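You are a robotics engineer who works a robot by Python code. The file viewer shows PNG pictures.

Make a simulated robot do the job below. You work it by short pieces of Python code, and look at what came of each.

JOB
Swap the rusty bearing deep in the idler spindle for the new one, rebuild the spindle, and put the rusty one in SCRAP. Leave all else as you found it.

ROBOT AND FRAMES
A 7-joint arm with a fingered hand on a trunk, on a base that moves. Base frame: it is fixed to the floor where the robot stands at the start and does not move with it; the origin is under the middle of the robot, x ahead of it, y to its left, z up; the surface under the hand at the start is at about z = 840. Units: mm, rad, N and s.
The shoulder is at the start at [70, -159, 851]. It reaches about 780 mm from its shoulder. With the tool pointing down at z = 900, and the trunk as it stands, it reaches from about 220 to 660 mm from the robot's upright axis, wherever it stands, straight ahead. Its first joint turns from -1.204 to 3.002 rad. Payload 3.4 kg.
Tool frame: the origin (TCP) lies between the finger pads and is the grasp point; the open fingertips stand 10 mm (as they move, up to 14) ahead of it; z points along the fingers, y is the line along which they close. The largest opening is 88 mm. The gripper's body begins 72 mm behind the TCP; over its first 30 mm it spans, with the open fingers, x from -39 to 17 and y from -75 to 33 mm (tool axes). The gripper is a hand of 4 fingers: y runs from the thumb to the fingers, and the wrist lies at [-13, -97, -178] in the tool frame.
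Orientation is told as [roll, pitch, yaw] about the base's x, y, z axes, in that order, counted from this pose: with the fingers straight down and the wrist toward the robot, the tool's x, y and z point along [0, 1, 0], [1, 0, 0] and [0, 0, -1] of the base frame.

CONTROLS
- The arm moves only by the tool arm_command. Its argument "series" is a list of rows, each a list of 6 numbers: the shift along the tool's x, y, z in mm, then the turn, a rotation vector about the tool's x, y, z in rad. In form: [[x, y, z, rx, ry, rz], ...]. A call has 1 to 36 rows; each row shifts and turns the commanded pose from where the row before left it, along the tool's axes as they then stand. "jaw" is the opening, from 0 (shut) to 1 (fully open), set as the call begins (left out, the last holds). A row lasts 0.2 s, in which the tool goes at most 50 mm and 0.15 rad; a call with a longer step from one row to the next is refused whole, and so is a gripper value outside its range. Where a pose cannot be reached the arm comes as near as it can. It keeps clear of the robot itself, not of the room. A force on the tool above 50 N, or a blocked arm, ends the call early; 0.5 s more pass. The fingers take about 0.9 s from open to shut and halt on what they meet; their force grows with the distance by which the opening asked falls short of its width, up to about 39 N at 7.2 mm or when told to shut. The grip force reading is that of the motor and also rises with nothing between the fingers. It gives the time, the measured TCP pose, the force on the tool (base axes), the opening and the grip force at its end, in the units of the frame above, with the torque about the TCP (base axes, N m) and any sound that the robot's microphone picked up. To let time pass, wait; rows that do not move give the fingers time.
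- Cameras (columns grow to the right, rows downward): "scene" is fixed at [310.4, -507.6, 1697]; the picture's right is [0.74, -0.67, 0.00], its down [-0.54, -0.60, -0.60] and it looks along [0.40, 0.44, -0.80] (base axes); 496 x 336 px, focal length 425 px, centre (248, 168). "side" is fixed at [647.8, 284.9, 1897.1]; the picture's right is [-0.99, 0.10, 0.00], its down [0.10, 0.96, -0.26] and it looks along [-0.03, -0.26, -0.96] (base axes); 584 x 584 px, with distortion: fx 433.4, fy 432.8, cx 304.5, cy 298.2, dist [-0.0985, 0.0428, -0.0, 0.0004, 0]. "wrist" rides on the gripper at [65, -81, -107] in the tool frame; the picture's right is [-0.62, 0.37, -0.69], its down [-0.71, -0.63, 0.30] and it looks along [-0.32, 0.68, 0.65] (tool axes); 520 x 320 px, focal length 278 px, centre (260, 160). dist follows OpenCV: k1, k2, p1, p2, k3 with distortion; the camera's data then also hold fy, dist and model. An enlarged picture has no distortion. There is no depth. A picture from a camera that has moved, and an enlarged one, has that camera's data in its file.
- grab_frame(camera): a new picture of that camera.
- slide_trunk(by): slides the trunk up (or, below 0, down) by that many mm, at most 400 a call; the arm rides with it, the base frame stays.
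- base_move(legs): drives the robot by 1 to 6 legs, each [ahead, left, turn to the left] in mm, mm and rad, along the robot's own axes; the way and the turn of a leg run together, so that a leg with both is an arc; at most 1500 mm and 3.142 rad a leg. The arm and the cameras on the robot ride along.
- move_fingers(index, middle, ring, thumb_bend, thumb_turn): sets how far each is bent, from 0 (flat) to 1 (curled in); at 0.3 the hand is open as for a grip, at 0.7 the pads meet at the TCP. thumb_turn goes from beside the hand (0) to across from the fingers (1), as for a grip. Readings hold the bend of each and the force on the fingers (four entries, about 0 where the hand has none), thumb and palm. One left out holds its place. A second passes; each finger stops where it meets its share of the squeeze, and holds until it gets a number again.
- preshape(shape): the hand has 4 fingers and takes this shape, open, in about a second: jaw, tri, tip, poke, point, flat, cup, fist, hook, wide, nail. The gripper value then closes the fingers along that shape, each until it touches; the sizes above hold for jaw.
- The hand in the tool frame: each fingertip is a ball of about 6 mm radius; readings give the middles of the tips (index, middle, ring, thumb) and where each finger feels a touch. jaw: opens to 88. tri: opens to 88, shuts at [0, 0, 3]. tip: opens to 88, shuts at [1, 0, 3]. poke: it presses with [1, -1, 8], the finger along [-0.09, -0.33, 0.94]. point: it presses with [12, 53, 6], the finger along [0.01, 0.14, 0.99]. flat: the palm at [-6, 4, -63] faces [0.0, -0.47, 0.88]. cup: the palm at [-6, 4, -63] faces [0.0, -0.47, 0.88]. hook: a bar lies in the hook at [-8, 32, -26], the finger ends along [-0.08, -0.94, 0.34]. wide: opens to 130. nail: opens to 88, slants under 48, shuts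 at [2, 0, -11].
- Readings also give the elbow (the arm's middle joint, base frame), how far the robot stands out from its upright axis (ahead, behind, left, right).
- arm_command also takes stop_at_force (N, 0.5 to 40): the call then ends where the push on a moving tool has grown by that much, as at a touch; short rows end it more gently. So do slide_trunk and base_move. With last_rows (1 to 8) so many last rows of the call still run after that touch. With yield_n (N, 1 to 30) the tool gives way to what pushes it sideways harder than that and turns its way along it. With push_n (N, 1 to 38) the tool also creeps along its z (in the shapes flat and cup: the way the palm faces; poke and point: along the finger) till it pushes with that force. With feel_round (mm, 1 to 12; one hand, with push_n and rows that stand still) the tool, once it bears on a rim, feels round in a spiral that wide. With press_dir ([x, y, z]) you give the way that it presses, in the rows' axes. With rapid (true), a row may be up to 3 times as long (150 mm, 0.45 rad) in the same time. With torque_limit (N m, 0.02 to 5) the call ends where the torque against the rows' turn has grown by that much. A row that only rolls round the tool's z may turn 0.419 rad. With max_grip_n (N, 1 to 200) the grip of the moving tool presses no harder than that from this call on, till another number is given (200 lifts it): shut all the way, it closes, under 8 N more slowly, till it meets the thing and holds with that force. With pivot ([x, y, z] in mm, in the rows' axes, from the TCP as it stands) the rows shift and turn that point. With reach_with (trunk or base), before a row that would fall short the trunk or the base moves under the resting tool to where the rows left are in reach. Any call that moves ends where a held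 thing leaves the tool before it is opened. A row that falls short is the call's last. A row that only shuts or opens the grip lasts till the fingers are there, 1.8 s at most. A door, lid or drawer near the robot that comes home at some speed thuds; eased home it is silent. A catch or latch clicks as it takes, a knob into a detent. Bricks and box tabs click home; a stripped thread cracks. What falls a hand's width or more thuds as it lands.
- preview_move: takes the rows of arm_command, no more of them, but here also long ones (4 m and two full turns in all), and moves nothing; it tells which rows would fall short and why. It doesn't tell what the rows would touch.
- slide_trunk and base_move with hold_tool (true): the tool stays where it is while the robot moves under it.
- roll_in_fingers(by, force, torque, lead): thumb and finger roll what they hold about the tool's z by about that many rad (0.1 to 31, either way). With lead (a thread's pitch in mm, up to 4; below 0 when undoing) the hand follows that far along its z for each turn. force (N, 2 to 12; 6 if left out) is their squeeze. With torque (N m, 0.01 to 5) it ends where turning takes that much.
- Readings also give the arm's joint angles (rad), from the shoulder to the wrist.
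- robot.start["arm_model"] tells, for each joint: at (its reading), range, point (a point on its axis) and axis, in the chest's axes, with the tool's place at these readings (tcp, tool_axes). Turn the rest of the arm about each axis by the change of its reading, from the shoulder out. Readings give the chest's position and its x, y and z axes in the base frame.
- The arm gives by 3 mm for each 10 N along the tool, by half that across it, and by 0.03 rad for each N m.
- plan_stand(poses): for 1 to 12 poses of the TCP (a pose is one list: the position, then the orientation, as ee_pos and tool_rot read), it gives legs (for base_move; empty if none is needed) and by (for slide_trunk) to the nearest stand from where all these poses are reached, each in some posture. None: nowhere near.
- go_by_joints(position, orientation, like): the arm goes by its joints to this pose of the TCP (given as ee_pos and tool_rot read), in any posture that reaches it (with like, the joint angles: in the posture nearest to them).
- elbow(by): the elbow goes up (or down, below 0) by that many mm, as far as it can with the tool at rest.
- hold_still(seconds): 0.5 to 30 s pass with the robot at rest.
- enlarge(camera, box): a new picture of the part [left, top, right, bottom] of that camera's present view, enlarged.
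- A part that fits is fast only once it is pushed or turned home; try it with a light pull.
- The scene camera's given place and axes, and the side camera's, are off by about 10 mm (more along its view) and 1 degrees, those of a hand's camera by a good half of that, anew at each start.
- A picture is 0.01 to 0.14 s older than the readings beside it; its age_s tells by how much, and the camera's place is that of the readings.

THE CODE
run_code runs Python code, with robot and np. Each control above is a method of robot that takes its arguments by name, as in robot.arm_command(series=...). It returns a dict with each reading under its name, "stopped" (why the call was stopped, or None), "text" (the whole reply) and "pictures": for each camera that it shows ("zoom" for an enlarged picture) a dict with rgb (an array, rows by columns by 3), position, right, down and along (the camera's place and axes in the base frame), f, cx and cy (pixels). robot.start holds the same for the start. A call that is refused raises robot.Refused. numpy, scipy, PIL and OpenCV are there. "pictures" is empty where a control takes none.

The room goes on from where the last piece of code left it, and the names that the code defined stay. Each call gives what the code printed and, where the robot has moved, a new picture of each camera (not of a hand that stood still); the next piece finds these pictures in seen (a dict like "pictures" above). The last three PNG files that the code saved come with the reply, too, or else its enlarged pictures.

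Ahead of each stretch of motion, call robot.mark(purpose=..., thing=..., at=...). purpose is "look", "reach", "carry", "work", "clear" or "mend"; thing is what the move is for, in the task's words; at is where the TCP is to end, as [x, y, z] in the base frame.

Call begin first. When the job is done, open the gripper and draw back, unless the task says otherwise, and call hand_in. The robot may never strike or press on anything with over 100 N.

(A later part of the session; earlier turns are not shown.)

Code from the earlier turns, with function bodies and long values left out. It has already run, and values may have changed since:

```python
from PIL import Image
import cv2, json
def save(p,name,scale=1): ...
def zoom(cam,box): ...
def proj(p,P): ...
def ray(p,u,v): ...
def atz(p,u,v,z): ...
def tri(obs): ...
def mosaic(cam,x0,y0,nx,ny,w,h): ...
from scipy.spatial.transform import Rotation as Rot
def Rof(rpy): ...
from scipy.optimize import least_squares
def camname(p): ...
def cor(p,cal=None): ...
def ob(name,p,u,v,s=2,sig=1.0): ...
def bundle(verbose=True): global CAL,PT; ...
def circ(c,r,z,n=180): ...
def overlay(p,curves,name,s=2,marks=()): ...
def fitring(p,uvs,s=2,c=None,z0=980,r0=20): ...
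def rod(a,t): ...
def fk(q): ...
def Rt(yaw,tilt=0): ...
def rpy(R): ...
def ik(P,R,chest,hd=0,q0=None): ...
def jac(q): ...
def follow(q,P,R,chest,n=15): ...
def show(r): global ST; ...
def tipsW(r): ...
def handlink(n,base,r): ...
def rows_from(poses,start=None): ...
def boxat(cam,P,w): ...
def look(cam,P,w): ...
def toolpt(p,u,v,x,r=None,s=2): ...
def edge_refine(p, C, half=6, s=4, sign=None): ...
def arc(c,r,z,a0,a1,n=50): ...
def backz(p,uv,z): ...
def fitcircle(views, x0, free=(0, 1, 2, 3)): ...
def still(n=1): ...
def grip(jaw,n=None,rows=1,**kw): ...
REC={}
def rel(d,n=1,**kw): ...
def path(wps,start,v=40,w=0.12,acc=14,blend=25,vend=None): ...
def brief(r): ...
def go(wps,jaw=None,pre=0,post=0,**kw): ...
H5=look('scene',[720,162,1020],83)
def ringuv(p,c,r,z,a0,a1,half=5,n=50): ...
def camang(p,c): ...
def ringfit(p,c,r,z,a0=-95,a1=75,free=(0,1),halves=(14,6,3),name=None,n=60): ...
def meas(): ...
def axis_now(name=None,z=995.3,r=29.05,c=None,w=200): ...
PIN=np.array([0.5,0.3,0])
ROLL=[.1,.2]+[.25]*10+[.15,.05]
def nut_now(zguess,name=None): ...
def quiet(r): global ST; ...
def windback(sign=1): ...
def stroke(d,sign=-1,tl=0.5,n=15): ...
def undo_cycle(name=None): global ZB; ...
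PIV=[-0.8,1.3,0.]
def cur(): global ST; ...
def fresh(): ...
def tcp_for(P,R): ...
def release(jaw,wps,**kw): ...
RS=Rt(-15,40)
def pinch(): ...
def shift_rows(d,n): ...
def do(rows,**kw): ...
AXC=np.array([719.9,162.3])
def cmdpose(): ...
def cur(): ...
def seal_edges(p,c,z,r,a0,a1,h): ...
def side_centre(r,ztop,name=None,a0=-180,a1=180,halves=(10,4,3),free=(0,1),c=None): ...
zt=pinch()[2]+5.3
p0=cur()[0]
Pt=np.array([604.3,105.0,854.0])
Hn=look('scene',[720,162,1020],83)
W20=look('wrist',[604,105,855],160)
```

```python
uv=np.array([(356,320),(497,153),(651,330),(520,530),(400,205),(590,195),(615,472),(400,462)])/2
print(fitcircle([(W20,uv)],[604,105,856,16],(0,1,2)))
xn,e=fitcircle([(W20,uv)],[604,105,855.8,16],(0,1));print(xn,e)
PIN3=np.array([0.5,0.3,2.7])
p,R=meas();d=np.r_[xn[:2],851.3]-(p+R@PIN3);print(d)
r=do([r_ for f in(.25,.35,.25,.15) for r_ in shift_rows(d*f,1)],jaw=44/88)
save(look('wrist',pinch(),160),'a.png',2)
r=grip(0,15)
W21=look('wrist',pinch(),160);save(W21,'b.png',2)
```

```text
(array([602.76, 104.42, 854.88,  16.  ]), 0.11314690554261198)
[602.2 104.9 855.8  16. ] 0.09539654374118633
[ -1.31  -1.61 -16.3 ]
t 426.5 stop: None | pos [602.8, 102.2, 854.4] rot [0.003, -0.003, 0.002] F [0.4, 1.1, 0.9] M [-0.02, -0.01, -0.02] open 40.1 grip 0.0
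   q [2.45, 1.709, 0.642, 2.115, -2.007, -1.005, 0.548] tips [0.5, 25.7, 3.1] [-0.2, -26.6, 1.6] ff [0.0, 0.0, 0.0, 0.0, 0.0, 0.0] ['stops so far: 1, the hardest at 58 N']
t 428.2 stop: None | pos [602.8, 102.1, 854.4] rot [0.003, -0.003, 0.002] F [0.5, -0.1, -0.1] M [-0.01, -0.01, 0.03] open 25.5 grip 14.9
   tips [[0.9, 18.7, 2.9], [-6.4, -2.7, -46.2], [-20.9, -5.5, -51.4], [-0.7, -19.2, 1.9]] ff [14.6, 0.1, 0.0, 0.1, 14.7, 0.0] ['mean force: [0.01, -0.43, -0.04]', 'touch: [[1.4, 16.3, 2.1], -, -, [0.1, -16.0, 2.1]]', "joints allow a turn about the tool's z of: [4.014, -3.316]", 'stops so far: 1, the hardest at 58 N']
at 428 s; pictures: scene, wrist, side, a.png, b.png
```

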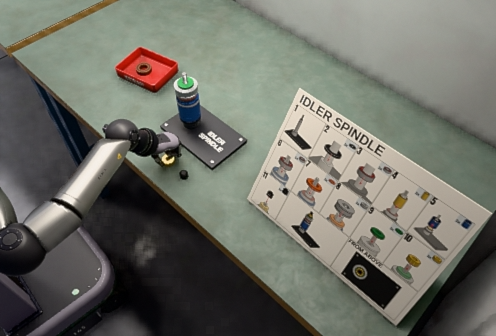

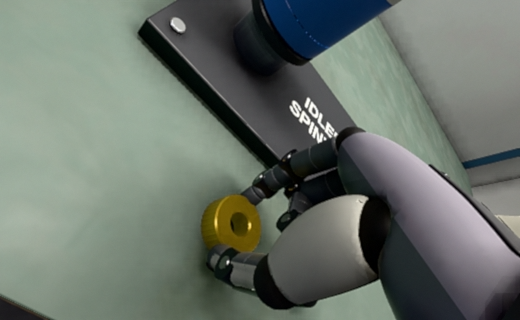

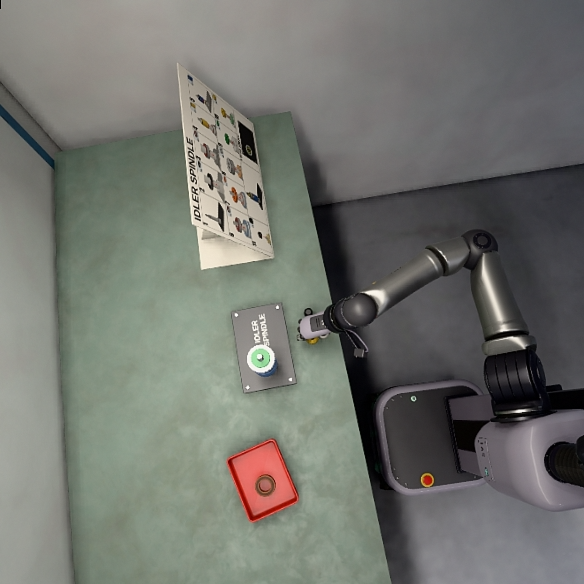

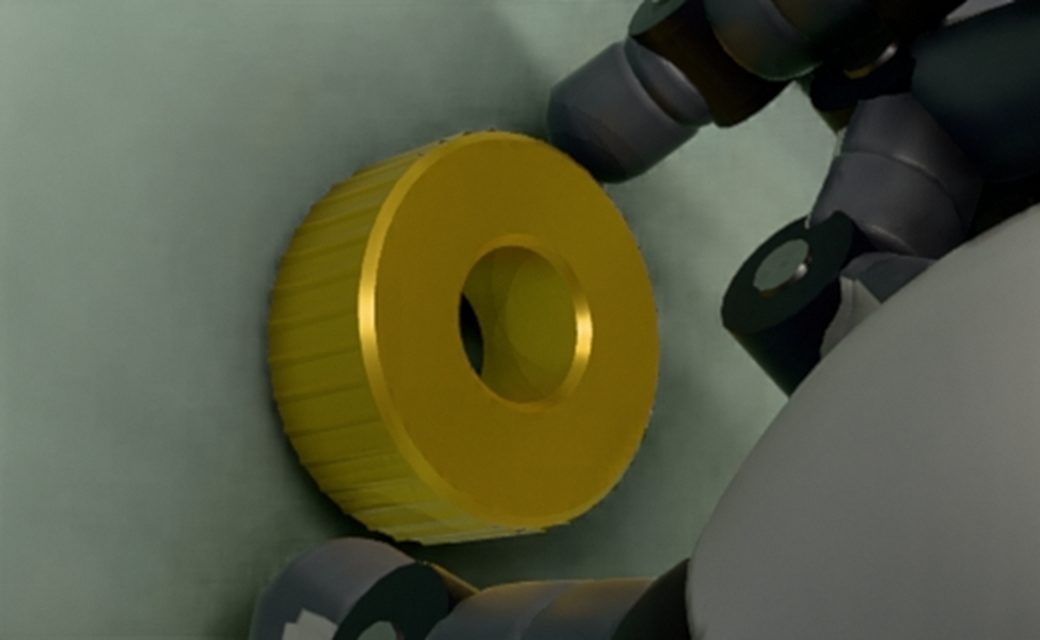

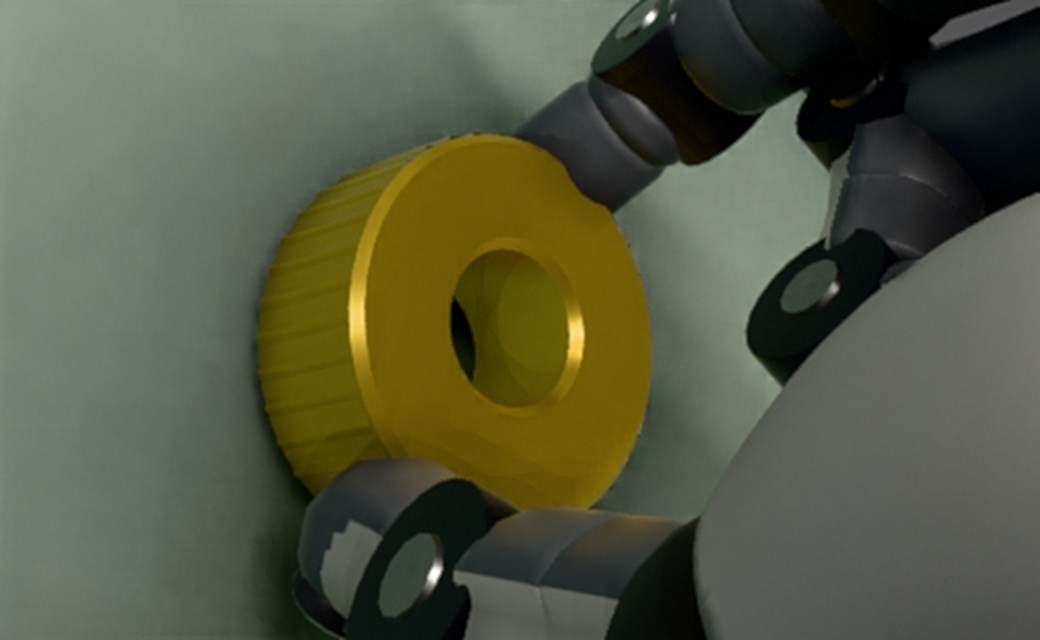

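```python
def pose_ring(p,C0,n0,rings,free_tilt=True,halves=(8,4,2)):
    # rings: list of (r, offset along axis, a0, a1); angles from the camera's direction
    q=cor(p);x=np.r_[C0,0,0].astype(float);a=camang(p,C0)
    def frame(x): return Rot.from_rotvec([x[3],x[4],0]).as_matrix()
    for h in halves:
        F=frame(x);obs=[]
        for r_,o,a0,a1 in rings:
            C=x[:3]+arc([0,0],r_,o,a+a0,a+a1,50)@F.T;obs.append(edge_refine(p,C,h)[0])
        def f(y):
            F=frame(y);n=F[:,2];res=[]
            for (r_,o,_,_),uv in zip(rings,obs):
                c=y[:3]+o*n
                for u,v in uv:
                    O,D=ray(q,u,v);X=O+D*((c-O)@n)/(D@n);res.append(np.linalg.norm(X-c)-r_)
            return np.r_[res,(y[3:5]/(3 if free_tilt else 1e-3))]
        s=least_squares(f,x,loss='soft_l1',f_scale=0.1);x=s.x
    return x,frame(x),np.median(np.abs(s.fun))
def draw_ring(p,x,F,rings,name):
    overlay(p,[x[:3]+circ([0,0],r_,o)@F.T for r_,o,_,_ in rings],name,2)
NUTR=[(7.1,0,-180,180),(16,-0.8,130,230),(16,-0.8,-110,-80),(16,-14.2,-70,5)]
c0=atz(cor(W21),517/2,327/2,856.0)
xr,Fr,e=pose_ring(W21,c0,None,NUTR,halves=(4,3,2));p,R=meas();print(xr,np.degrees(xr[3:]),e,R.T@(xr[:3]-p));draw_ring(W21,xr,Fr,NUTR,'c.png')
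NUT_T=R.T@(xr[:3]-p)
robot.mark(purpose='carry',thing='yellow knurled nut onto the thread',at=[720.5,160.5,1023])
p0=cur()[0];RW=Rt(np.degrees(1.3))
r=go([(p0+[0,0,80],Rt(5)),([640,122,1050],Rt(35)),([720.3,160.6,1075],RW),([720.3,160.6,1046],RW)],v=42,w=0.14,blend=30,vend=4)
p,R=meas();W22=look('wrist',p+[0,0,-18],200)
x1,F1,e=pose_ring(W22,p+R@NUT_T,None,NUTR,halves=(6,3,2));print(x1,np.degrees(x1[3:]),e,R.T@(x1[:3]-p));draw_ring(W22,x1,F1,NUTR,'a.png')
print(ringfit(W22,p[:2],29.05,994.5,a0=-95,a1=60,name='b.png'),ringfit(W22,p[:2],29.05,994.5,a0=-95,a1=60,free=(0,1,2)))
```

```text
[602.14 103.01 852.89  -0.     0.02] [-0.2  1.2] 0.07444604678999323 [ 0.91 -0.67  1.51]
t 432.5 stop: None | pos [719.5, 159.5, 1046.4] rot [0.0, -0.001, 1.3] F [0.4, 0.1, -0.7] M [-0.01, 0.02, 0.02] open 24.8 grip 14.8
   q [2.128, 0.778, 1.052, 0.864, -0.592, -1.538, -1.243] tips [1.8, 18.6, 2.8] [1.8, -18.6, 2.1] ff [14.2, 0.0, 0.1, 0.0, 14.1, 0.0] ['touch: [[0.9, 16.1, 3.3], -, -, [1.9, -16.0, 3.1]]', 'stops so far: 1, the hardest at 58 N']
[ 719.67  158.15 1045.1     0.02   -0.09] [ 1. -5.] 0.08521284461577316 [-0.53 -1.25  1.3 ]
(array([721.22, 157.74, 994.5 ,  29.05]), 0.05517515820523755) (array([720.84, 157.41, 995.73,  29.05]), 0.04668435604804877)
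at 433 s; pictures: scene, wrist, side, c.png, a.png, b.png
```

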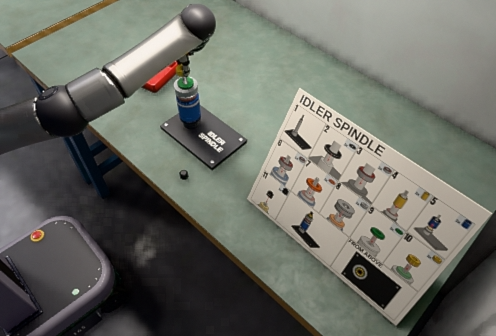

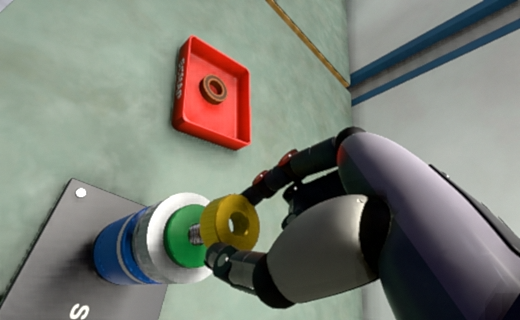

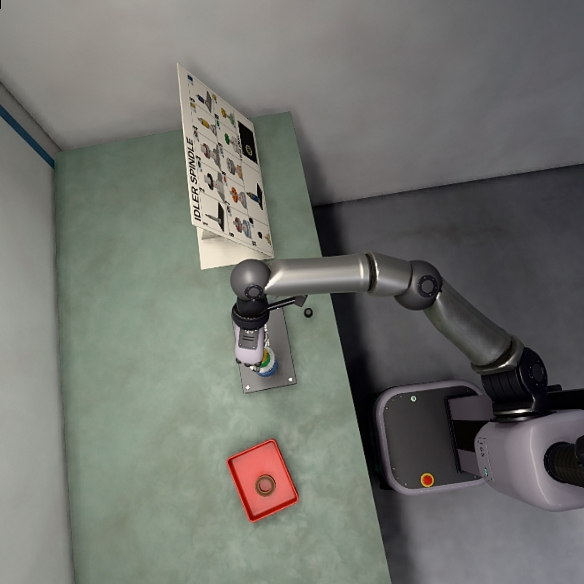

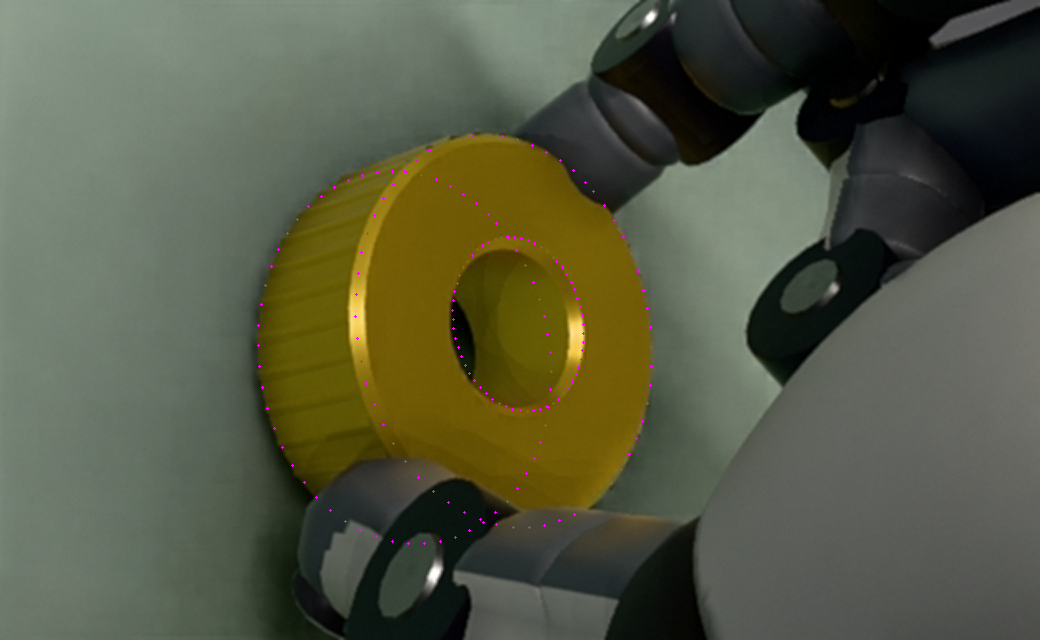

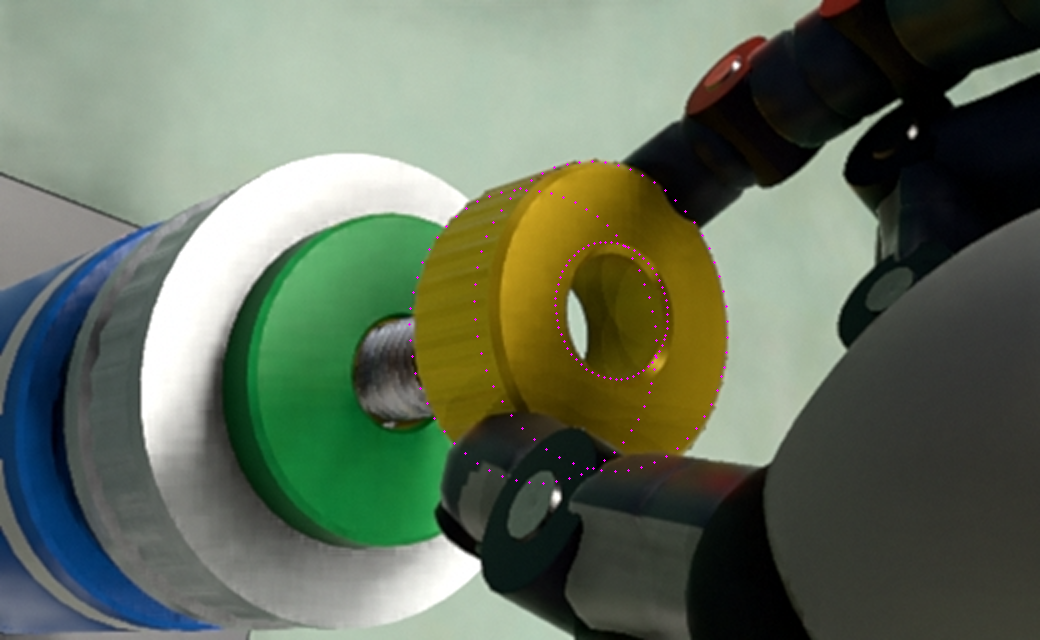

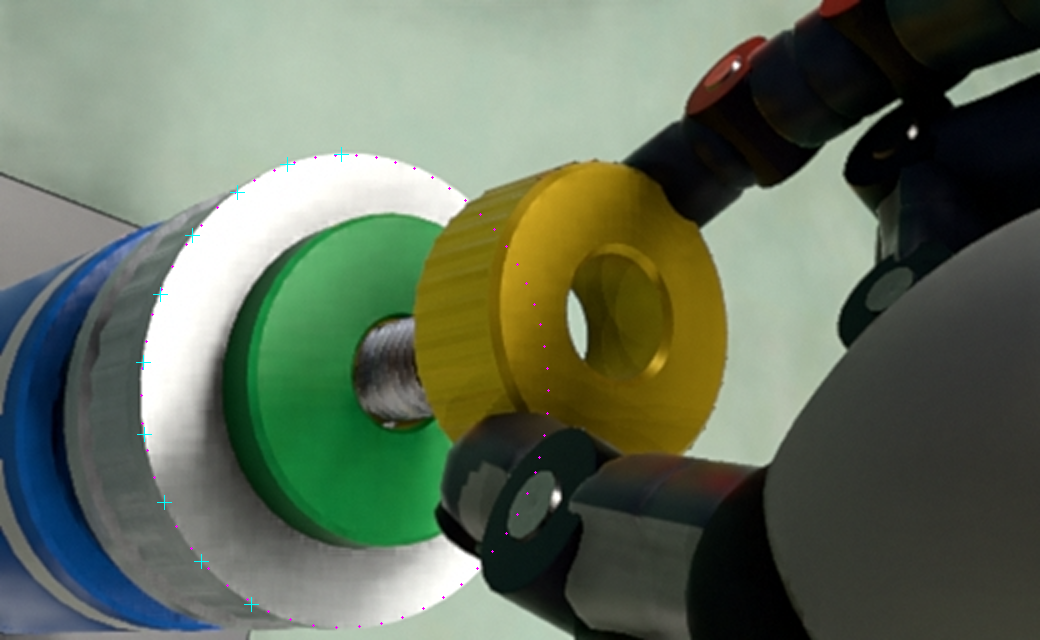

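```python
S22=look('side',[720,162,1040],45);overlay(S22,[circ(AXC,16,1049),circ(AXC,16,1035)],'a.png',1.5)
H22=look('scene',[720,162,1030],50);overlay(H22,[circ(AXC,16,1049),circ(AXC,16,1035),circ(AXC,6,1028)],'b.png',2)
W22b=look('wrist',p+[0,0,-4],100);save(W22b,'c.png',2)
```

```text
at 433 s; pictures: a.png, b.png, c.png
```

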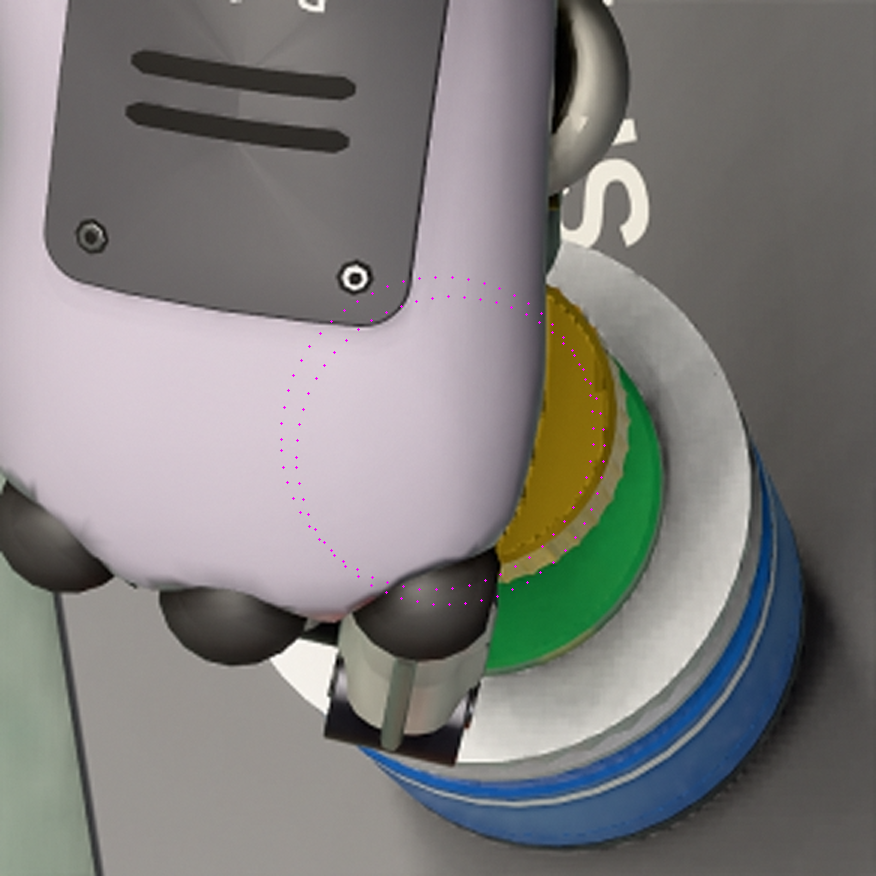

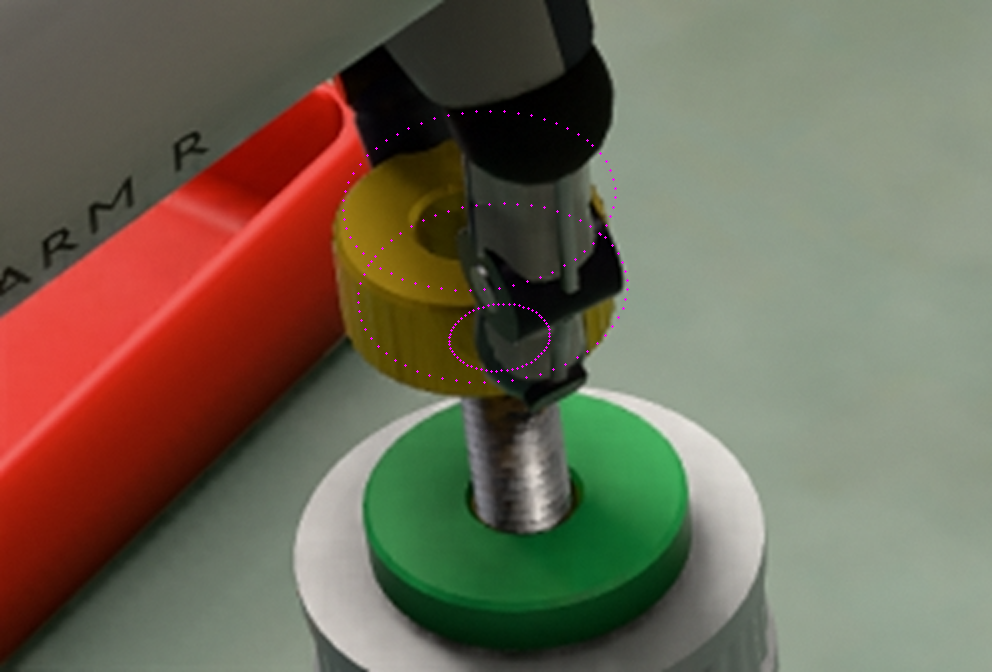

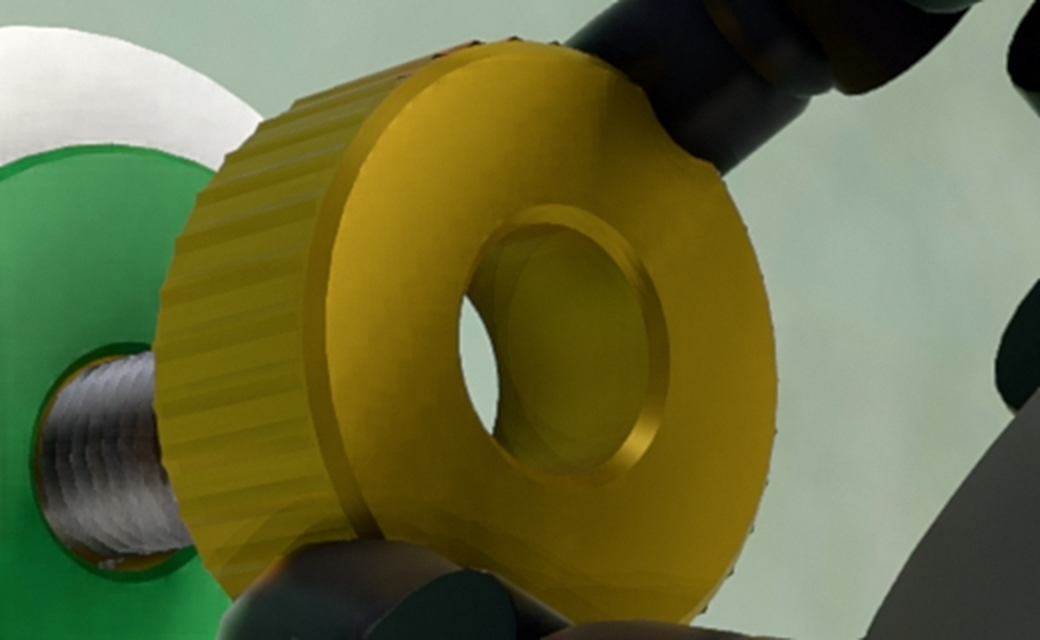

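```python
top=[(S22,np.array([(615,420),(550,287),(500,563),(586,503),(598,335)])/1.5),(H22,np.array([(333,232),(380,165),(440,306),(360,280)])/2)]
bot=[(S22,np.array([(629,440),(505,582),(592,532),(622,380)])/1.5),(H22,np.array([(346,332),(470,398),(612,318),(400,383)])/2)]
xt=fitcircle(top,[718,161,1047,16.1],(0,1,2));xb_=fitcircle(bot,[718,161,1033,16.1],(0,1,2));print(xt,xb_)
print(fitcircle(top,[718,161,1047,16.1]),fitcircle(bot,[718,161,1033,16.1]))
uv=np.array([(303,320),(515,40),(777,380),(700,620),(345,160),(355,530),(735,195),(755,520)])/2
print(fitcircle([(W22b,uv)],[719,159,1048,16.1],(0,1,2)))
```

```text
(array([ 717.58,  160.51, 1048.25,   16.1 ]), 0.1257216952939082) (array([ 717.04,  160.79, 1035.44,   16.1 ]), 0.1273858260390428)
(array([ 716.53,  160.77, 1048.53,   15.25]), 0.13397915257148973) (array([ 716.98,  160.82, 1035.3 ,   15.98]), 0.07747388940042033)
(array([ 719.42,  157.19, 1046.46,   16.1 ]), 0.13820630942050816)
at 433 s; pictures: none, as the robot has not moved
```

```python
r=do(shift_rows([2.5,1.3,-1.5],2))
S23=look('side',[720,162,1040],45);overlay(S23,[circ(AXC,16.1,1046.7),circ(AXC,16.1,1033.8)],'a.png',1.5)
H23=look('scene',[720,162,1030],50);overlay(H23,[circ(AXC,16.1,1033.8)],'b.png',2)
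```

```text
t 433.3 stop: None | pos [722.8, 162.1, 1046.0] rot [0.0, -0.001, 1.299] F [-0.6, -0.2, -0.7] M [-0.02, 0.0, 0.02] open 24.8 grip 15.0
   q [2.119, 0.768, 1.052, 0.85, -0.588, -1.538, -1.248] tips [1.8, 18.6, 2.8] [1.8, -18.6, 2.1] ff [14.1, 0.0, 0.0, 0.1, 14.1, 0.0] ['touch: [[1.2, 16.4, 2.6], -, -, [2.6, -15.7, 2.3]]', 'stops so far: 1, the hardest at 58 N']
at 433 s; pictures: scene, wrist, side, a.png, b.png
```

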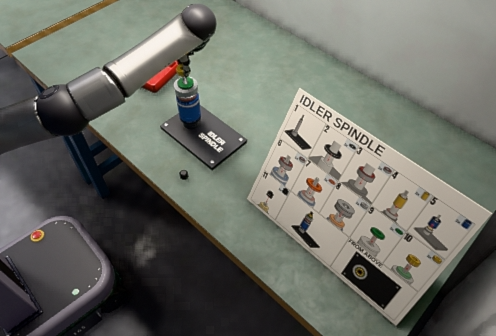

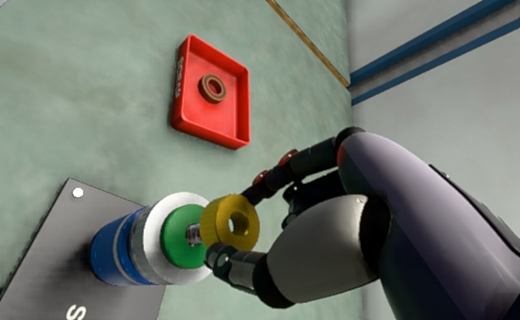

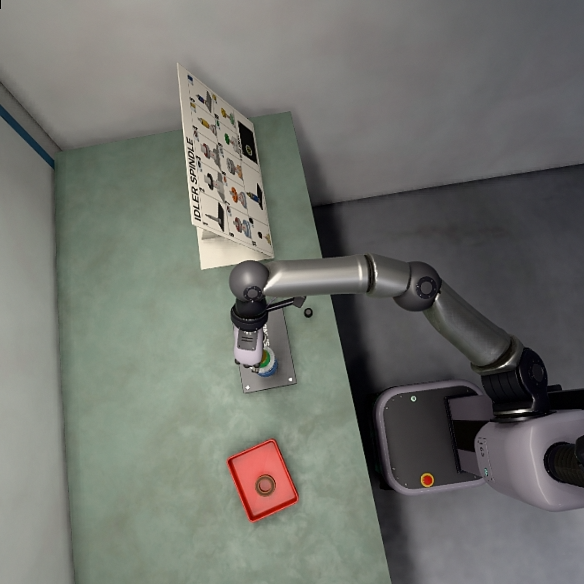

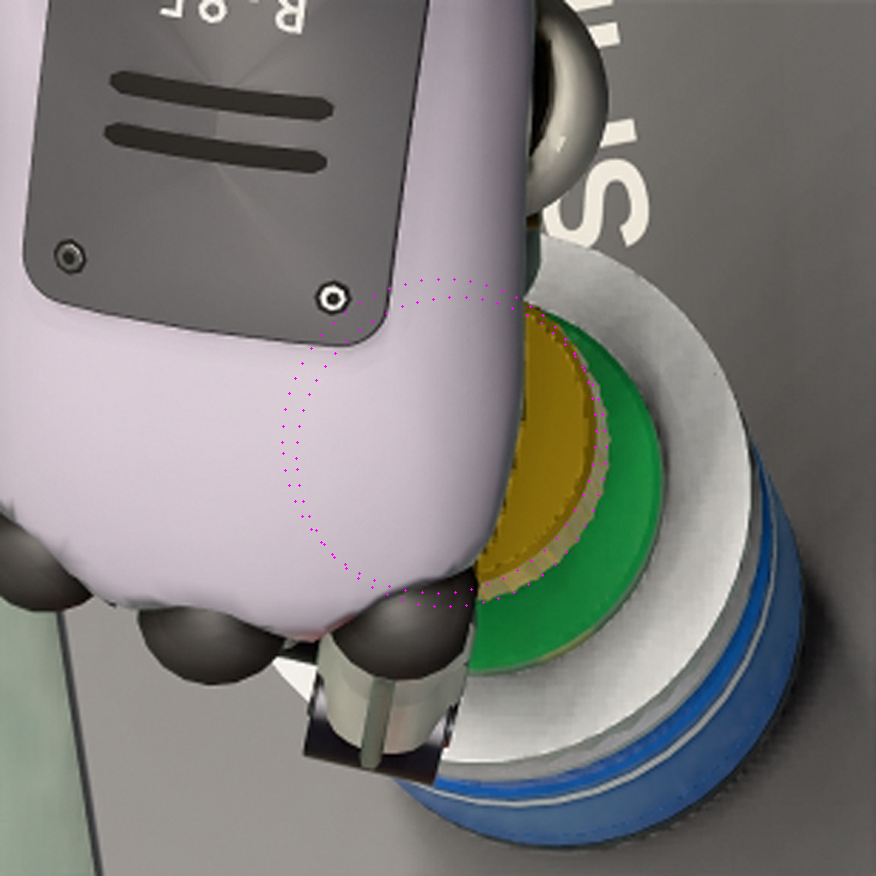

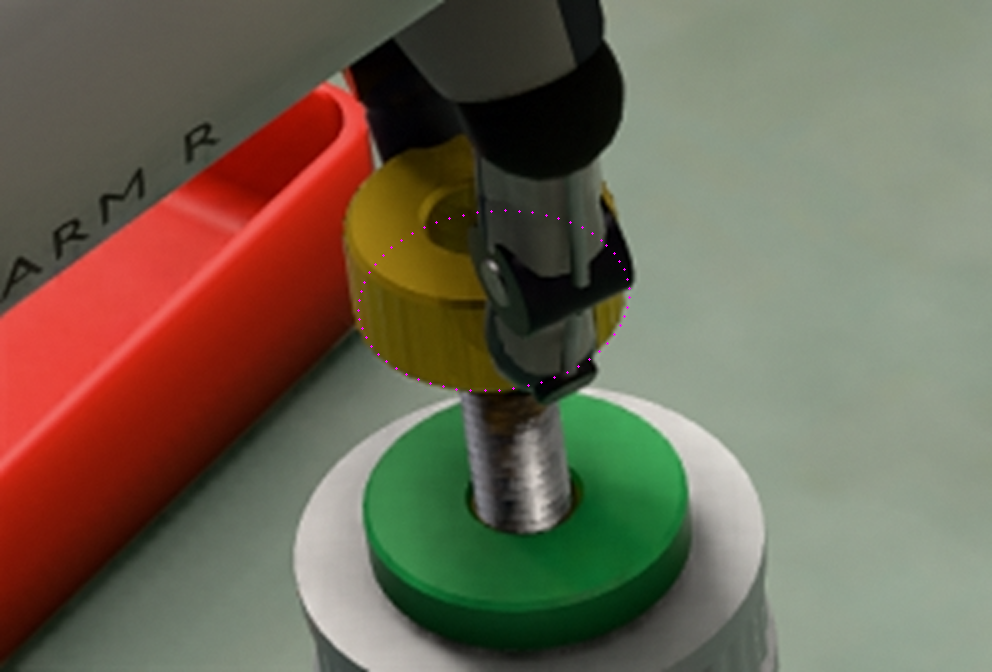

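```python
r=do(shift_rows([0.3,0,-30],15),stop_at_force=4)
print(nut_now(1026,'a.png'))
H24=look('scene',[720,162,1020],50);save(H24,'b.png',2)
```

```text
t 436.5 stop: stopped in row 14: the force on the tool changed by as much as was asked; the commanded pose now lies on the row's line, as far along as the tool got | pos [722.7, 161.8, 1023.4] rot [-0.002, -0.001, 1.299] F [0.7, 0.5, 0.1] M [-0.02, -0.03, -0.01] open 24.8 grip 14.8
   q [2.072, 0.812, 1.098, 0.911, -0.634, -1.492, -1.243] tips [1.0, 18.1, 2.3] [1.9, -18.6, 3.7] ff [14.5, 0.1, 0.0, 0.1, 14.0, 0.0] ['touch: [[0.3, 16.3, 3.2], -, -, [2.1, -15.4, 2.6]]', 'stops so far: 1, the hardest at 58 N']
Traceback (most recent call last):
  File "code82", line 3, in <module>
    print(nut_now(1026,'a.png'))
          ~~~~~~~^^^^^^^^^^^^^^
  File "code28", line 15, in nut_now
    if name: overlay(W,[circ(x[:2],29.05,995.3),circ(x[:2],16,zb)],name,2)
             ~~~~~~~^^^^^^^^^^^^^^^^^^^^^^^^^^^^^^^^^^^^^^^^^^^^^^^^^^^^^^
  File "code7", line 9, in overlay
    for u,v in uv[::3]: cv2.circle(im,(int(round(u)),int(round(v))),1,(255,0,255),-1)
                                           ~~~~~^^^
ValueError: cannot convert float NaN to integer
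at 437 s; pictures: scene, wrist, side, 858_zoom.png
```

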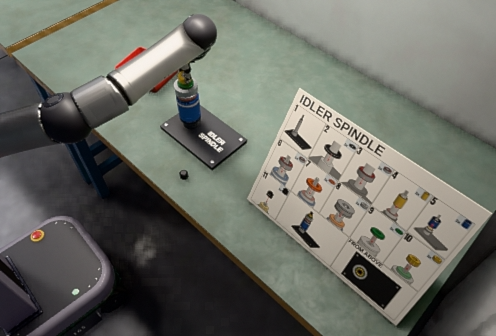

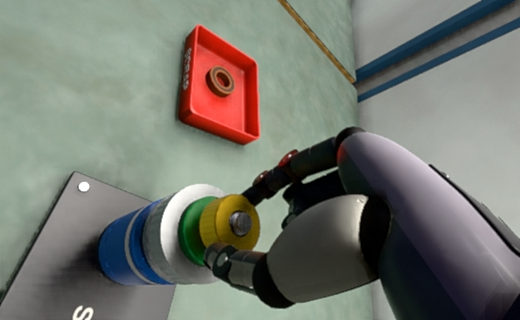

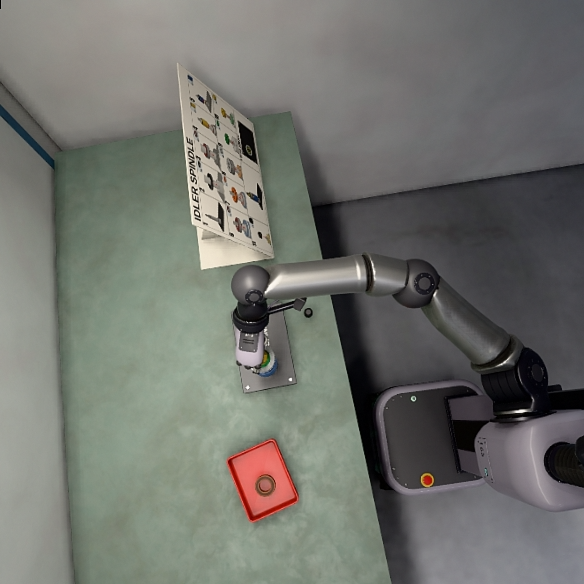

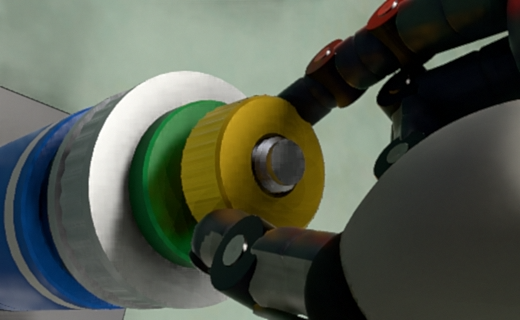

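```python
def nut_z_scene(H=None):
    H=H or look('scene',[720,162,1020],83)
    hsv=cv2.cvtColor(np.asarray(H['rgb']).astype(np.uint8),cv2.COLOR_RGB2HSV).astype(float)
    m=cv2.GaussianBlur(((hsv[...,0]>15)&(hsv[...,0]<40)&(hsv[...,1]>150)).astype(np.float32),(0,0),0.8)
    a=camang(H,AXC);zs=np.arange(997,1016,0.1);sc=[]
    for z in zs:
        uv=proj(cor(H),arc(AXC,16,z,a-55,a-20,30)).astype(np.float32)-.5
        sc.append(cv2.remap(m,uv[None,:,0],uv[None,:,1],cv2.INTER_LINEAR).mean())
    k=np.where(np.array(sc)<0.5)[0];return zs[k[-1]] if len(k) else np.nan
print('orig',nut_z_scene(H5),'now',nut_z_scene())
robot.mark(purpose='work',thing='yellow knurled nut: screw it down',at=[722,162,1015])
r=do([[0,0,0,0,0,a] for a in ROLL],pivot=PIV,torque_limit=0.25,push_n=3)
save(look('wrist',pinch(),200),'a.png',2);save(look('scene',[720,162,1020],60),'b.png',2)
```

```text
orig 1005.0000000000018 now 1011.3000000000033
t 439.9 stop: None | pos [722.1, 161.7, 1023.1] rot [0.006, -0.001, -1.701] F [-7.3, 0.1, 2.3] M [0.0, 0.03, 0.03] open 24.7 grip 14.7
   q [2.396, 0.182, 0.262, 1.134, -0.939, -1.529, 1.958] tips [1.0, 18.1, 2.3] [0.3, -18.9, 2.8] ff [14.9, 0.0, 0.0, 0.1, 14.9, 0.1] ['touch: [[1.6, 16.7, 2.9], -, -, [0.9, -16.0, 2.8]]', 'stops so far: 1, the hardest at 58 N']
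at 440 s; pictures: scene, wrist, side, a.png, b.png
```

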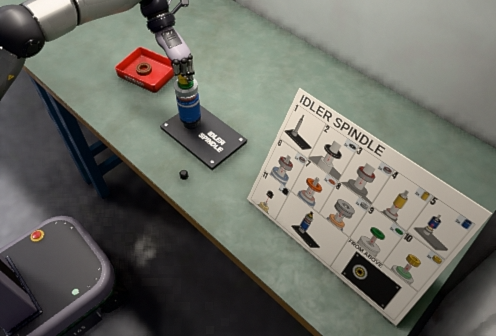

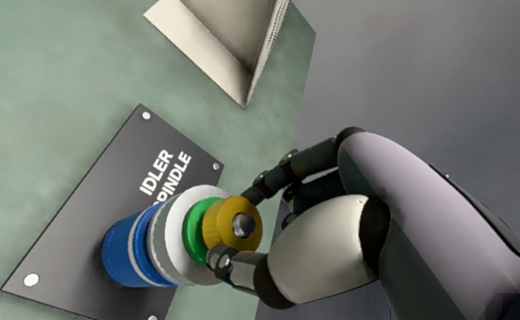

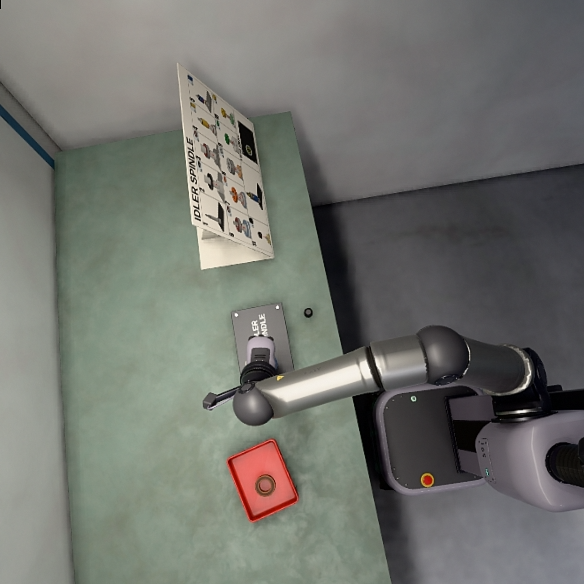

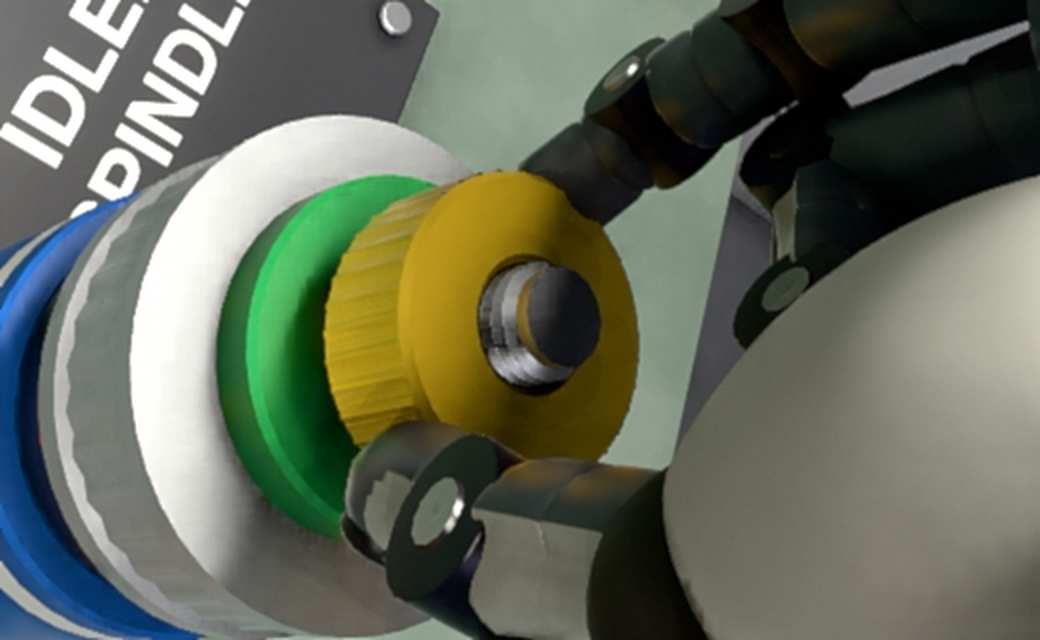

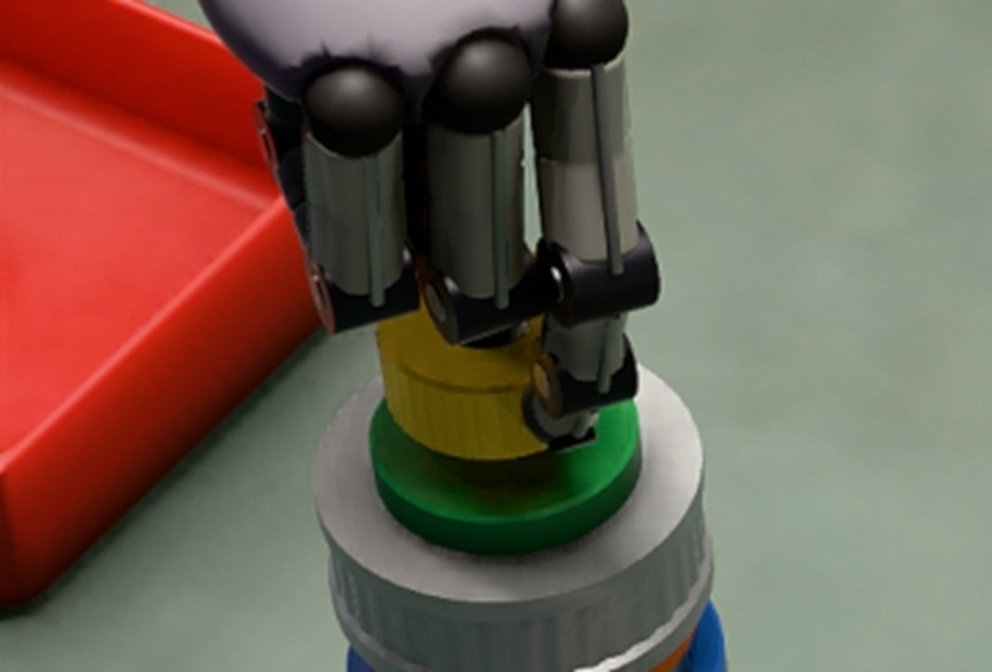

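```python
print(PIV, PIN, ROLL)
print(meas())
print(ST['text'])
```

```text
[-0.8, 1.3, 0.0] [0.5 0.3 0. ] [0.1, 0.2, 0.25, 0.25, 0.25, 0.25, 0.25, 0.25, 0.25, 0.25, 0.25, 0.25, 0.15, 0.05]
(array([ 722.1,  161.7, 1023.1]), array([[ 0.99, -0.13,  0.01],
       [-0.13, -0.99, -0.  ],
       [ 0.01,  0.  , -1.  ]]))
time: 439.9
ee_pos: [722.1, 161.7, 1023.1]
tool_rot: [0.006, -0.001, -1.701]
contact_force: [-7.3, 0.1, 2.3]
moment: [0.0, 0.03, 0.03]
opening: 24.7
grasp_force: 14.7
shape: tip
bend: [0.58, 1.0, 1.0, 0.59, 1.0]
finger forces: [14.9, 0.0, 0.0, 0.1, 14.9, 0.1]
fingertips: [[1.0, 18.1, 2.3], [-6.6, -1.3, -49.0], [-20.8, -3.3, -54.8], [0.3, -18.9, 2.8]]
touch: [[1.6, 16.7, 2.9], -, -, [0.9, -16.0, 2.8]]
joint angles: [2.396, 0.182, 0.262, 1.134, -0.939, -1.529, 1.958]
elbow: [434.1, 224.3, 1247.6]
joints allow a turn about the tool's z of: [0.524, -3.316]
trunk travel left (down, up): [-687.0, 153.0]
robot x, y, heading: [161.4, 429.2, -0.001]
stands out: [662.0, 242.0, 254.0, 305.0]
chest position: [156.4, 425.4, 1063.8]
chest axes: [[1.0, -0.0009, 0.0012], [0.0009, 1.0, 0.0008], [-0.0012, -0.0008, 1.0]]
stops so far: 1, the hardest at 58 N
at 440 s; pictures: none, as the robot has not moved
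```

```python
robot.mark(purpose='work',thing='yellow knurled nut',at=[721,161.5,1022])
r=windback(sign=-1)
print(r['ee_pos'],r['tool_rot'],r['contact_force'],r['stopped'])
H=look('scene',[720,162,1020],83)
print('nut z',nut_z_scene(H))
W=look('wrist',[720,162,1000],120)
c=ringfit(W,meas()[0][:2],29.05,995.3,a0=-95,a1=60)
p,R=meas()
print(c,(p+R@PIN))
save(H,'a.png',1);save(W,'b.png',1)
```

```text
[722.9, 160.8, 1021.4] [0.004, -0.007, 1.299] [0.0, -0.3, -0.5] None
nut z 1010.000000000003
(array([724.45, 161.11, 995.3 ,  29.05]), 0.20619484804227817) [ 722.5   161.22 1021.4 ]
at 445 s; pictures: scene, wrist, side, a.png, b.png
```

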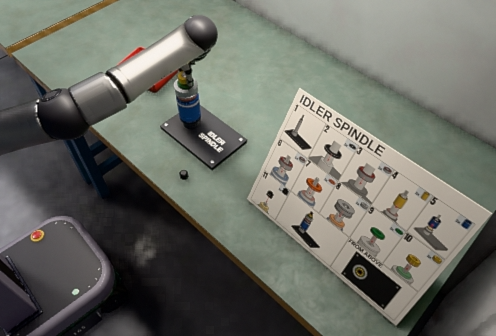

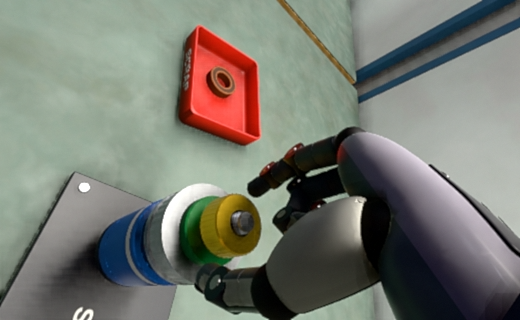

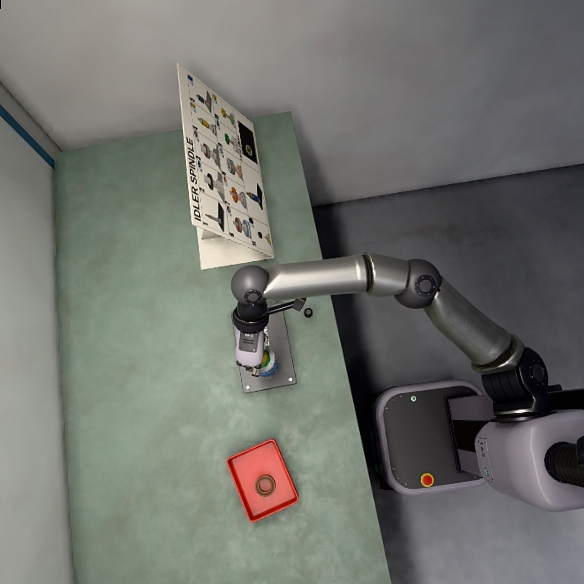

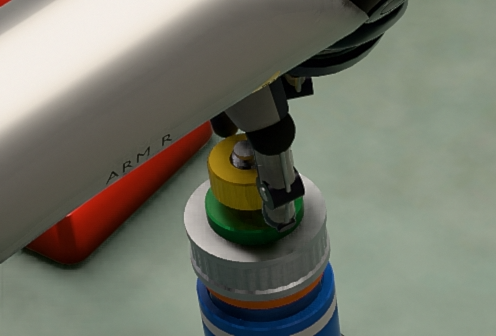

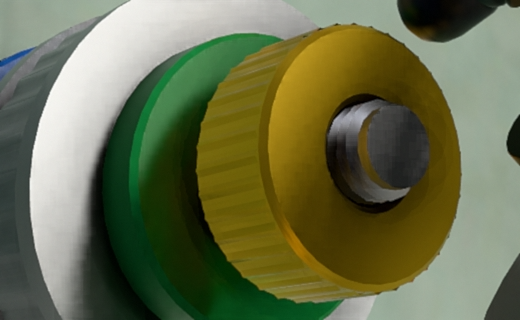

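```python
PIV=[0.4,0.9,0.0]
LEAD=1.75/(2*np.pi)
def stroke2(d,tl=0.3,n=15):
    p,R=meas()
    quiet(robot.arm_command(series=[[float(x) for x in R.T@np.array(d,float)]+[0,0,0]]+still(3),jaw=0,max_grip_n=n))
    f0=ST['contact_force'],ST['finger forces'][0],ST['finger forces'][4],ST['ee_pos'],ST['opening']
    r=quiet(robot.arm_command(series=[[0,0,LEAD*a,0,0,a] for a in ROLL],pivot=PIV,torque_limit=tl))
    print('  grip',f0,'\n  end',r['ee_pos'],r['tool_rot'][2],'F',r['contact_force'],'M',r['moment'][2],'ff',r['finger forces'][0],r['finger forces'][4],r['stopped'],r.get('heard'))
    return r
def survey():
    H=look('scene',[720,162,1020],83)
    W=look('wrist',[720,162,1000],120)
    c=ringfit(W,meas()[0][:2],29.05,995.3,a0=-95,a1=60)
    p,R=meas();e=c[0][:2]-(p+R@PIN)[:2]
    z=nut_z_scene(H)
    print('  nut z',round(z,1),'tcp',p,'err',e,round(c[1],2))
    return z,e,H,W
r=stroke2([1.0,0,-0.6])
if not r['stopped']:
    windback(sign=-1)
    z,e,H,W=survey()
```

```text
grip ([0.6, 0.8, 0.3], 10.7, 10.4, [723.3, 162.1, 1020.1], 27.0) 
  end [719.4, 162.7, 1019.1] -1.699 F [-9.0, -2.1, 0.7] M 0.01 ff 16.7 12.9 None None
  nut z 1009.3 tcp [ 724.   161.3 1019.4] err [ 1.19 -0.67] 0.2
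at 455 s; pictures: scene, wrist, side, 878_zoom.png, 880_zoom.png
```

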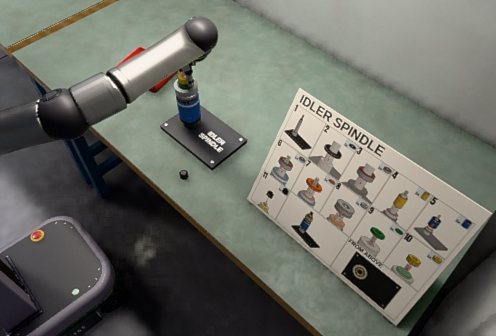

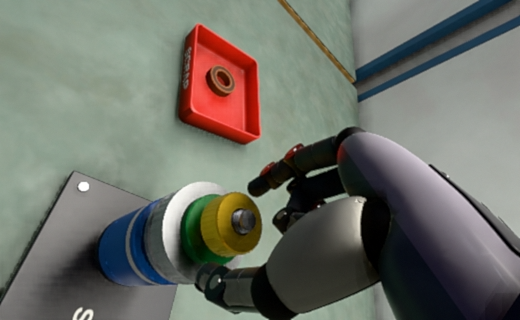

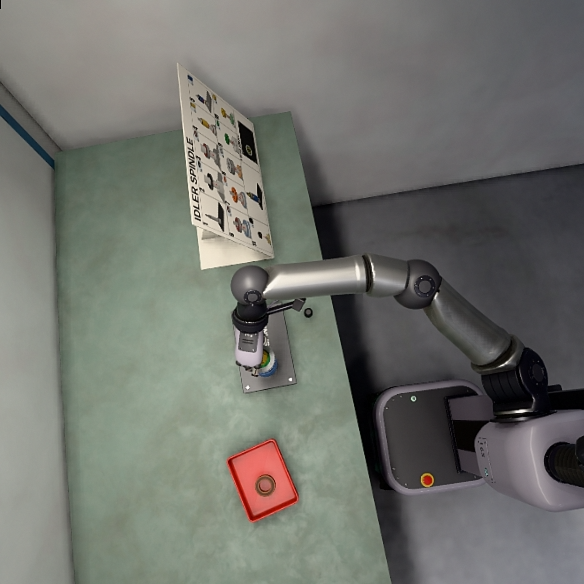

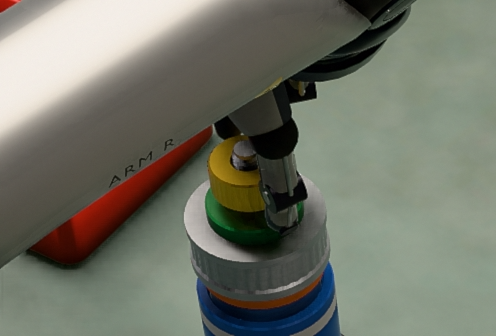

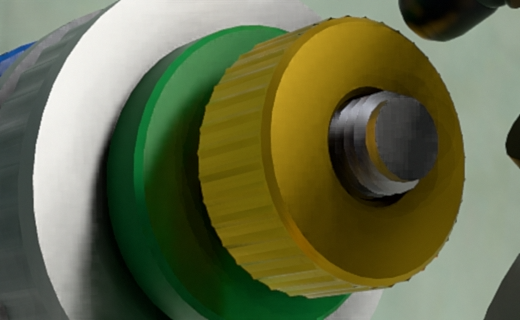

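```python
PIV=[-0.8,1.3,0.0]
r=stroke2([0.3,-0.4,0.3])
print(r['fingertips'],r['touch'],r['opening'],r['tool_rot'])
W=look('wrist',[720,162,1000],120)
c=ringfit(W,meas()[0][:2],29.05,995.3,a0=-95,a1=60)
p,R=meas();print(c,(p+R@PIN))
save(W,'b.png',1)
```

```text
grip ([2.7, 1.9, -0.2], 15.2, 13.4, [724.4, 161.4, 1019.4], 23.6) 
  end [719.9, 162.1, 1017.9] -1.702 F [-14.2, -1.0, -0.1] M 0.07 ff 16.7 14.3 None None
[[-1.4, 18.2, 3.3], [-7.2, -2.6, -49.9], [-21.5, -4.3, -55.8], [0.1, -19.7, 2.7]] [[-0.4, 15.3, 3.8], None, None, [1.2, -16.4, 2.4]] 22.8 [-0.005, 0.002, -1.702]
(array([719.24, 161.36, 995.3 ,  29.05]), 0.24390189657273176) [ 720.36  161.74 1017.9 ]
at 460 s; pictures: scene, wrist, side, b.png
```

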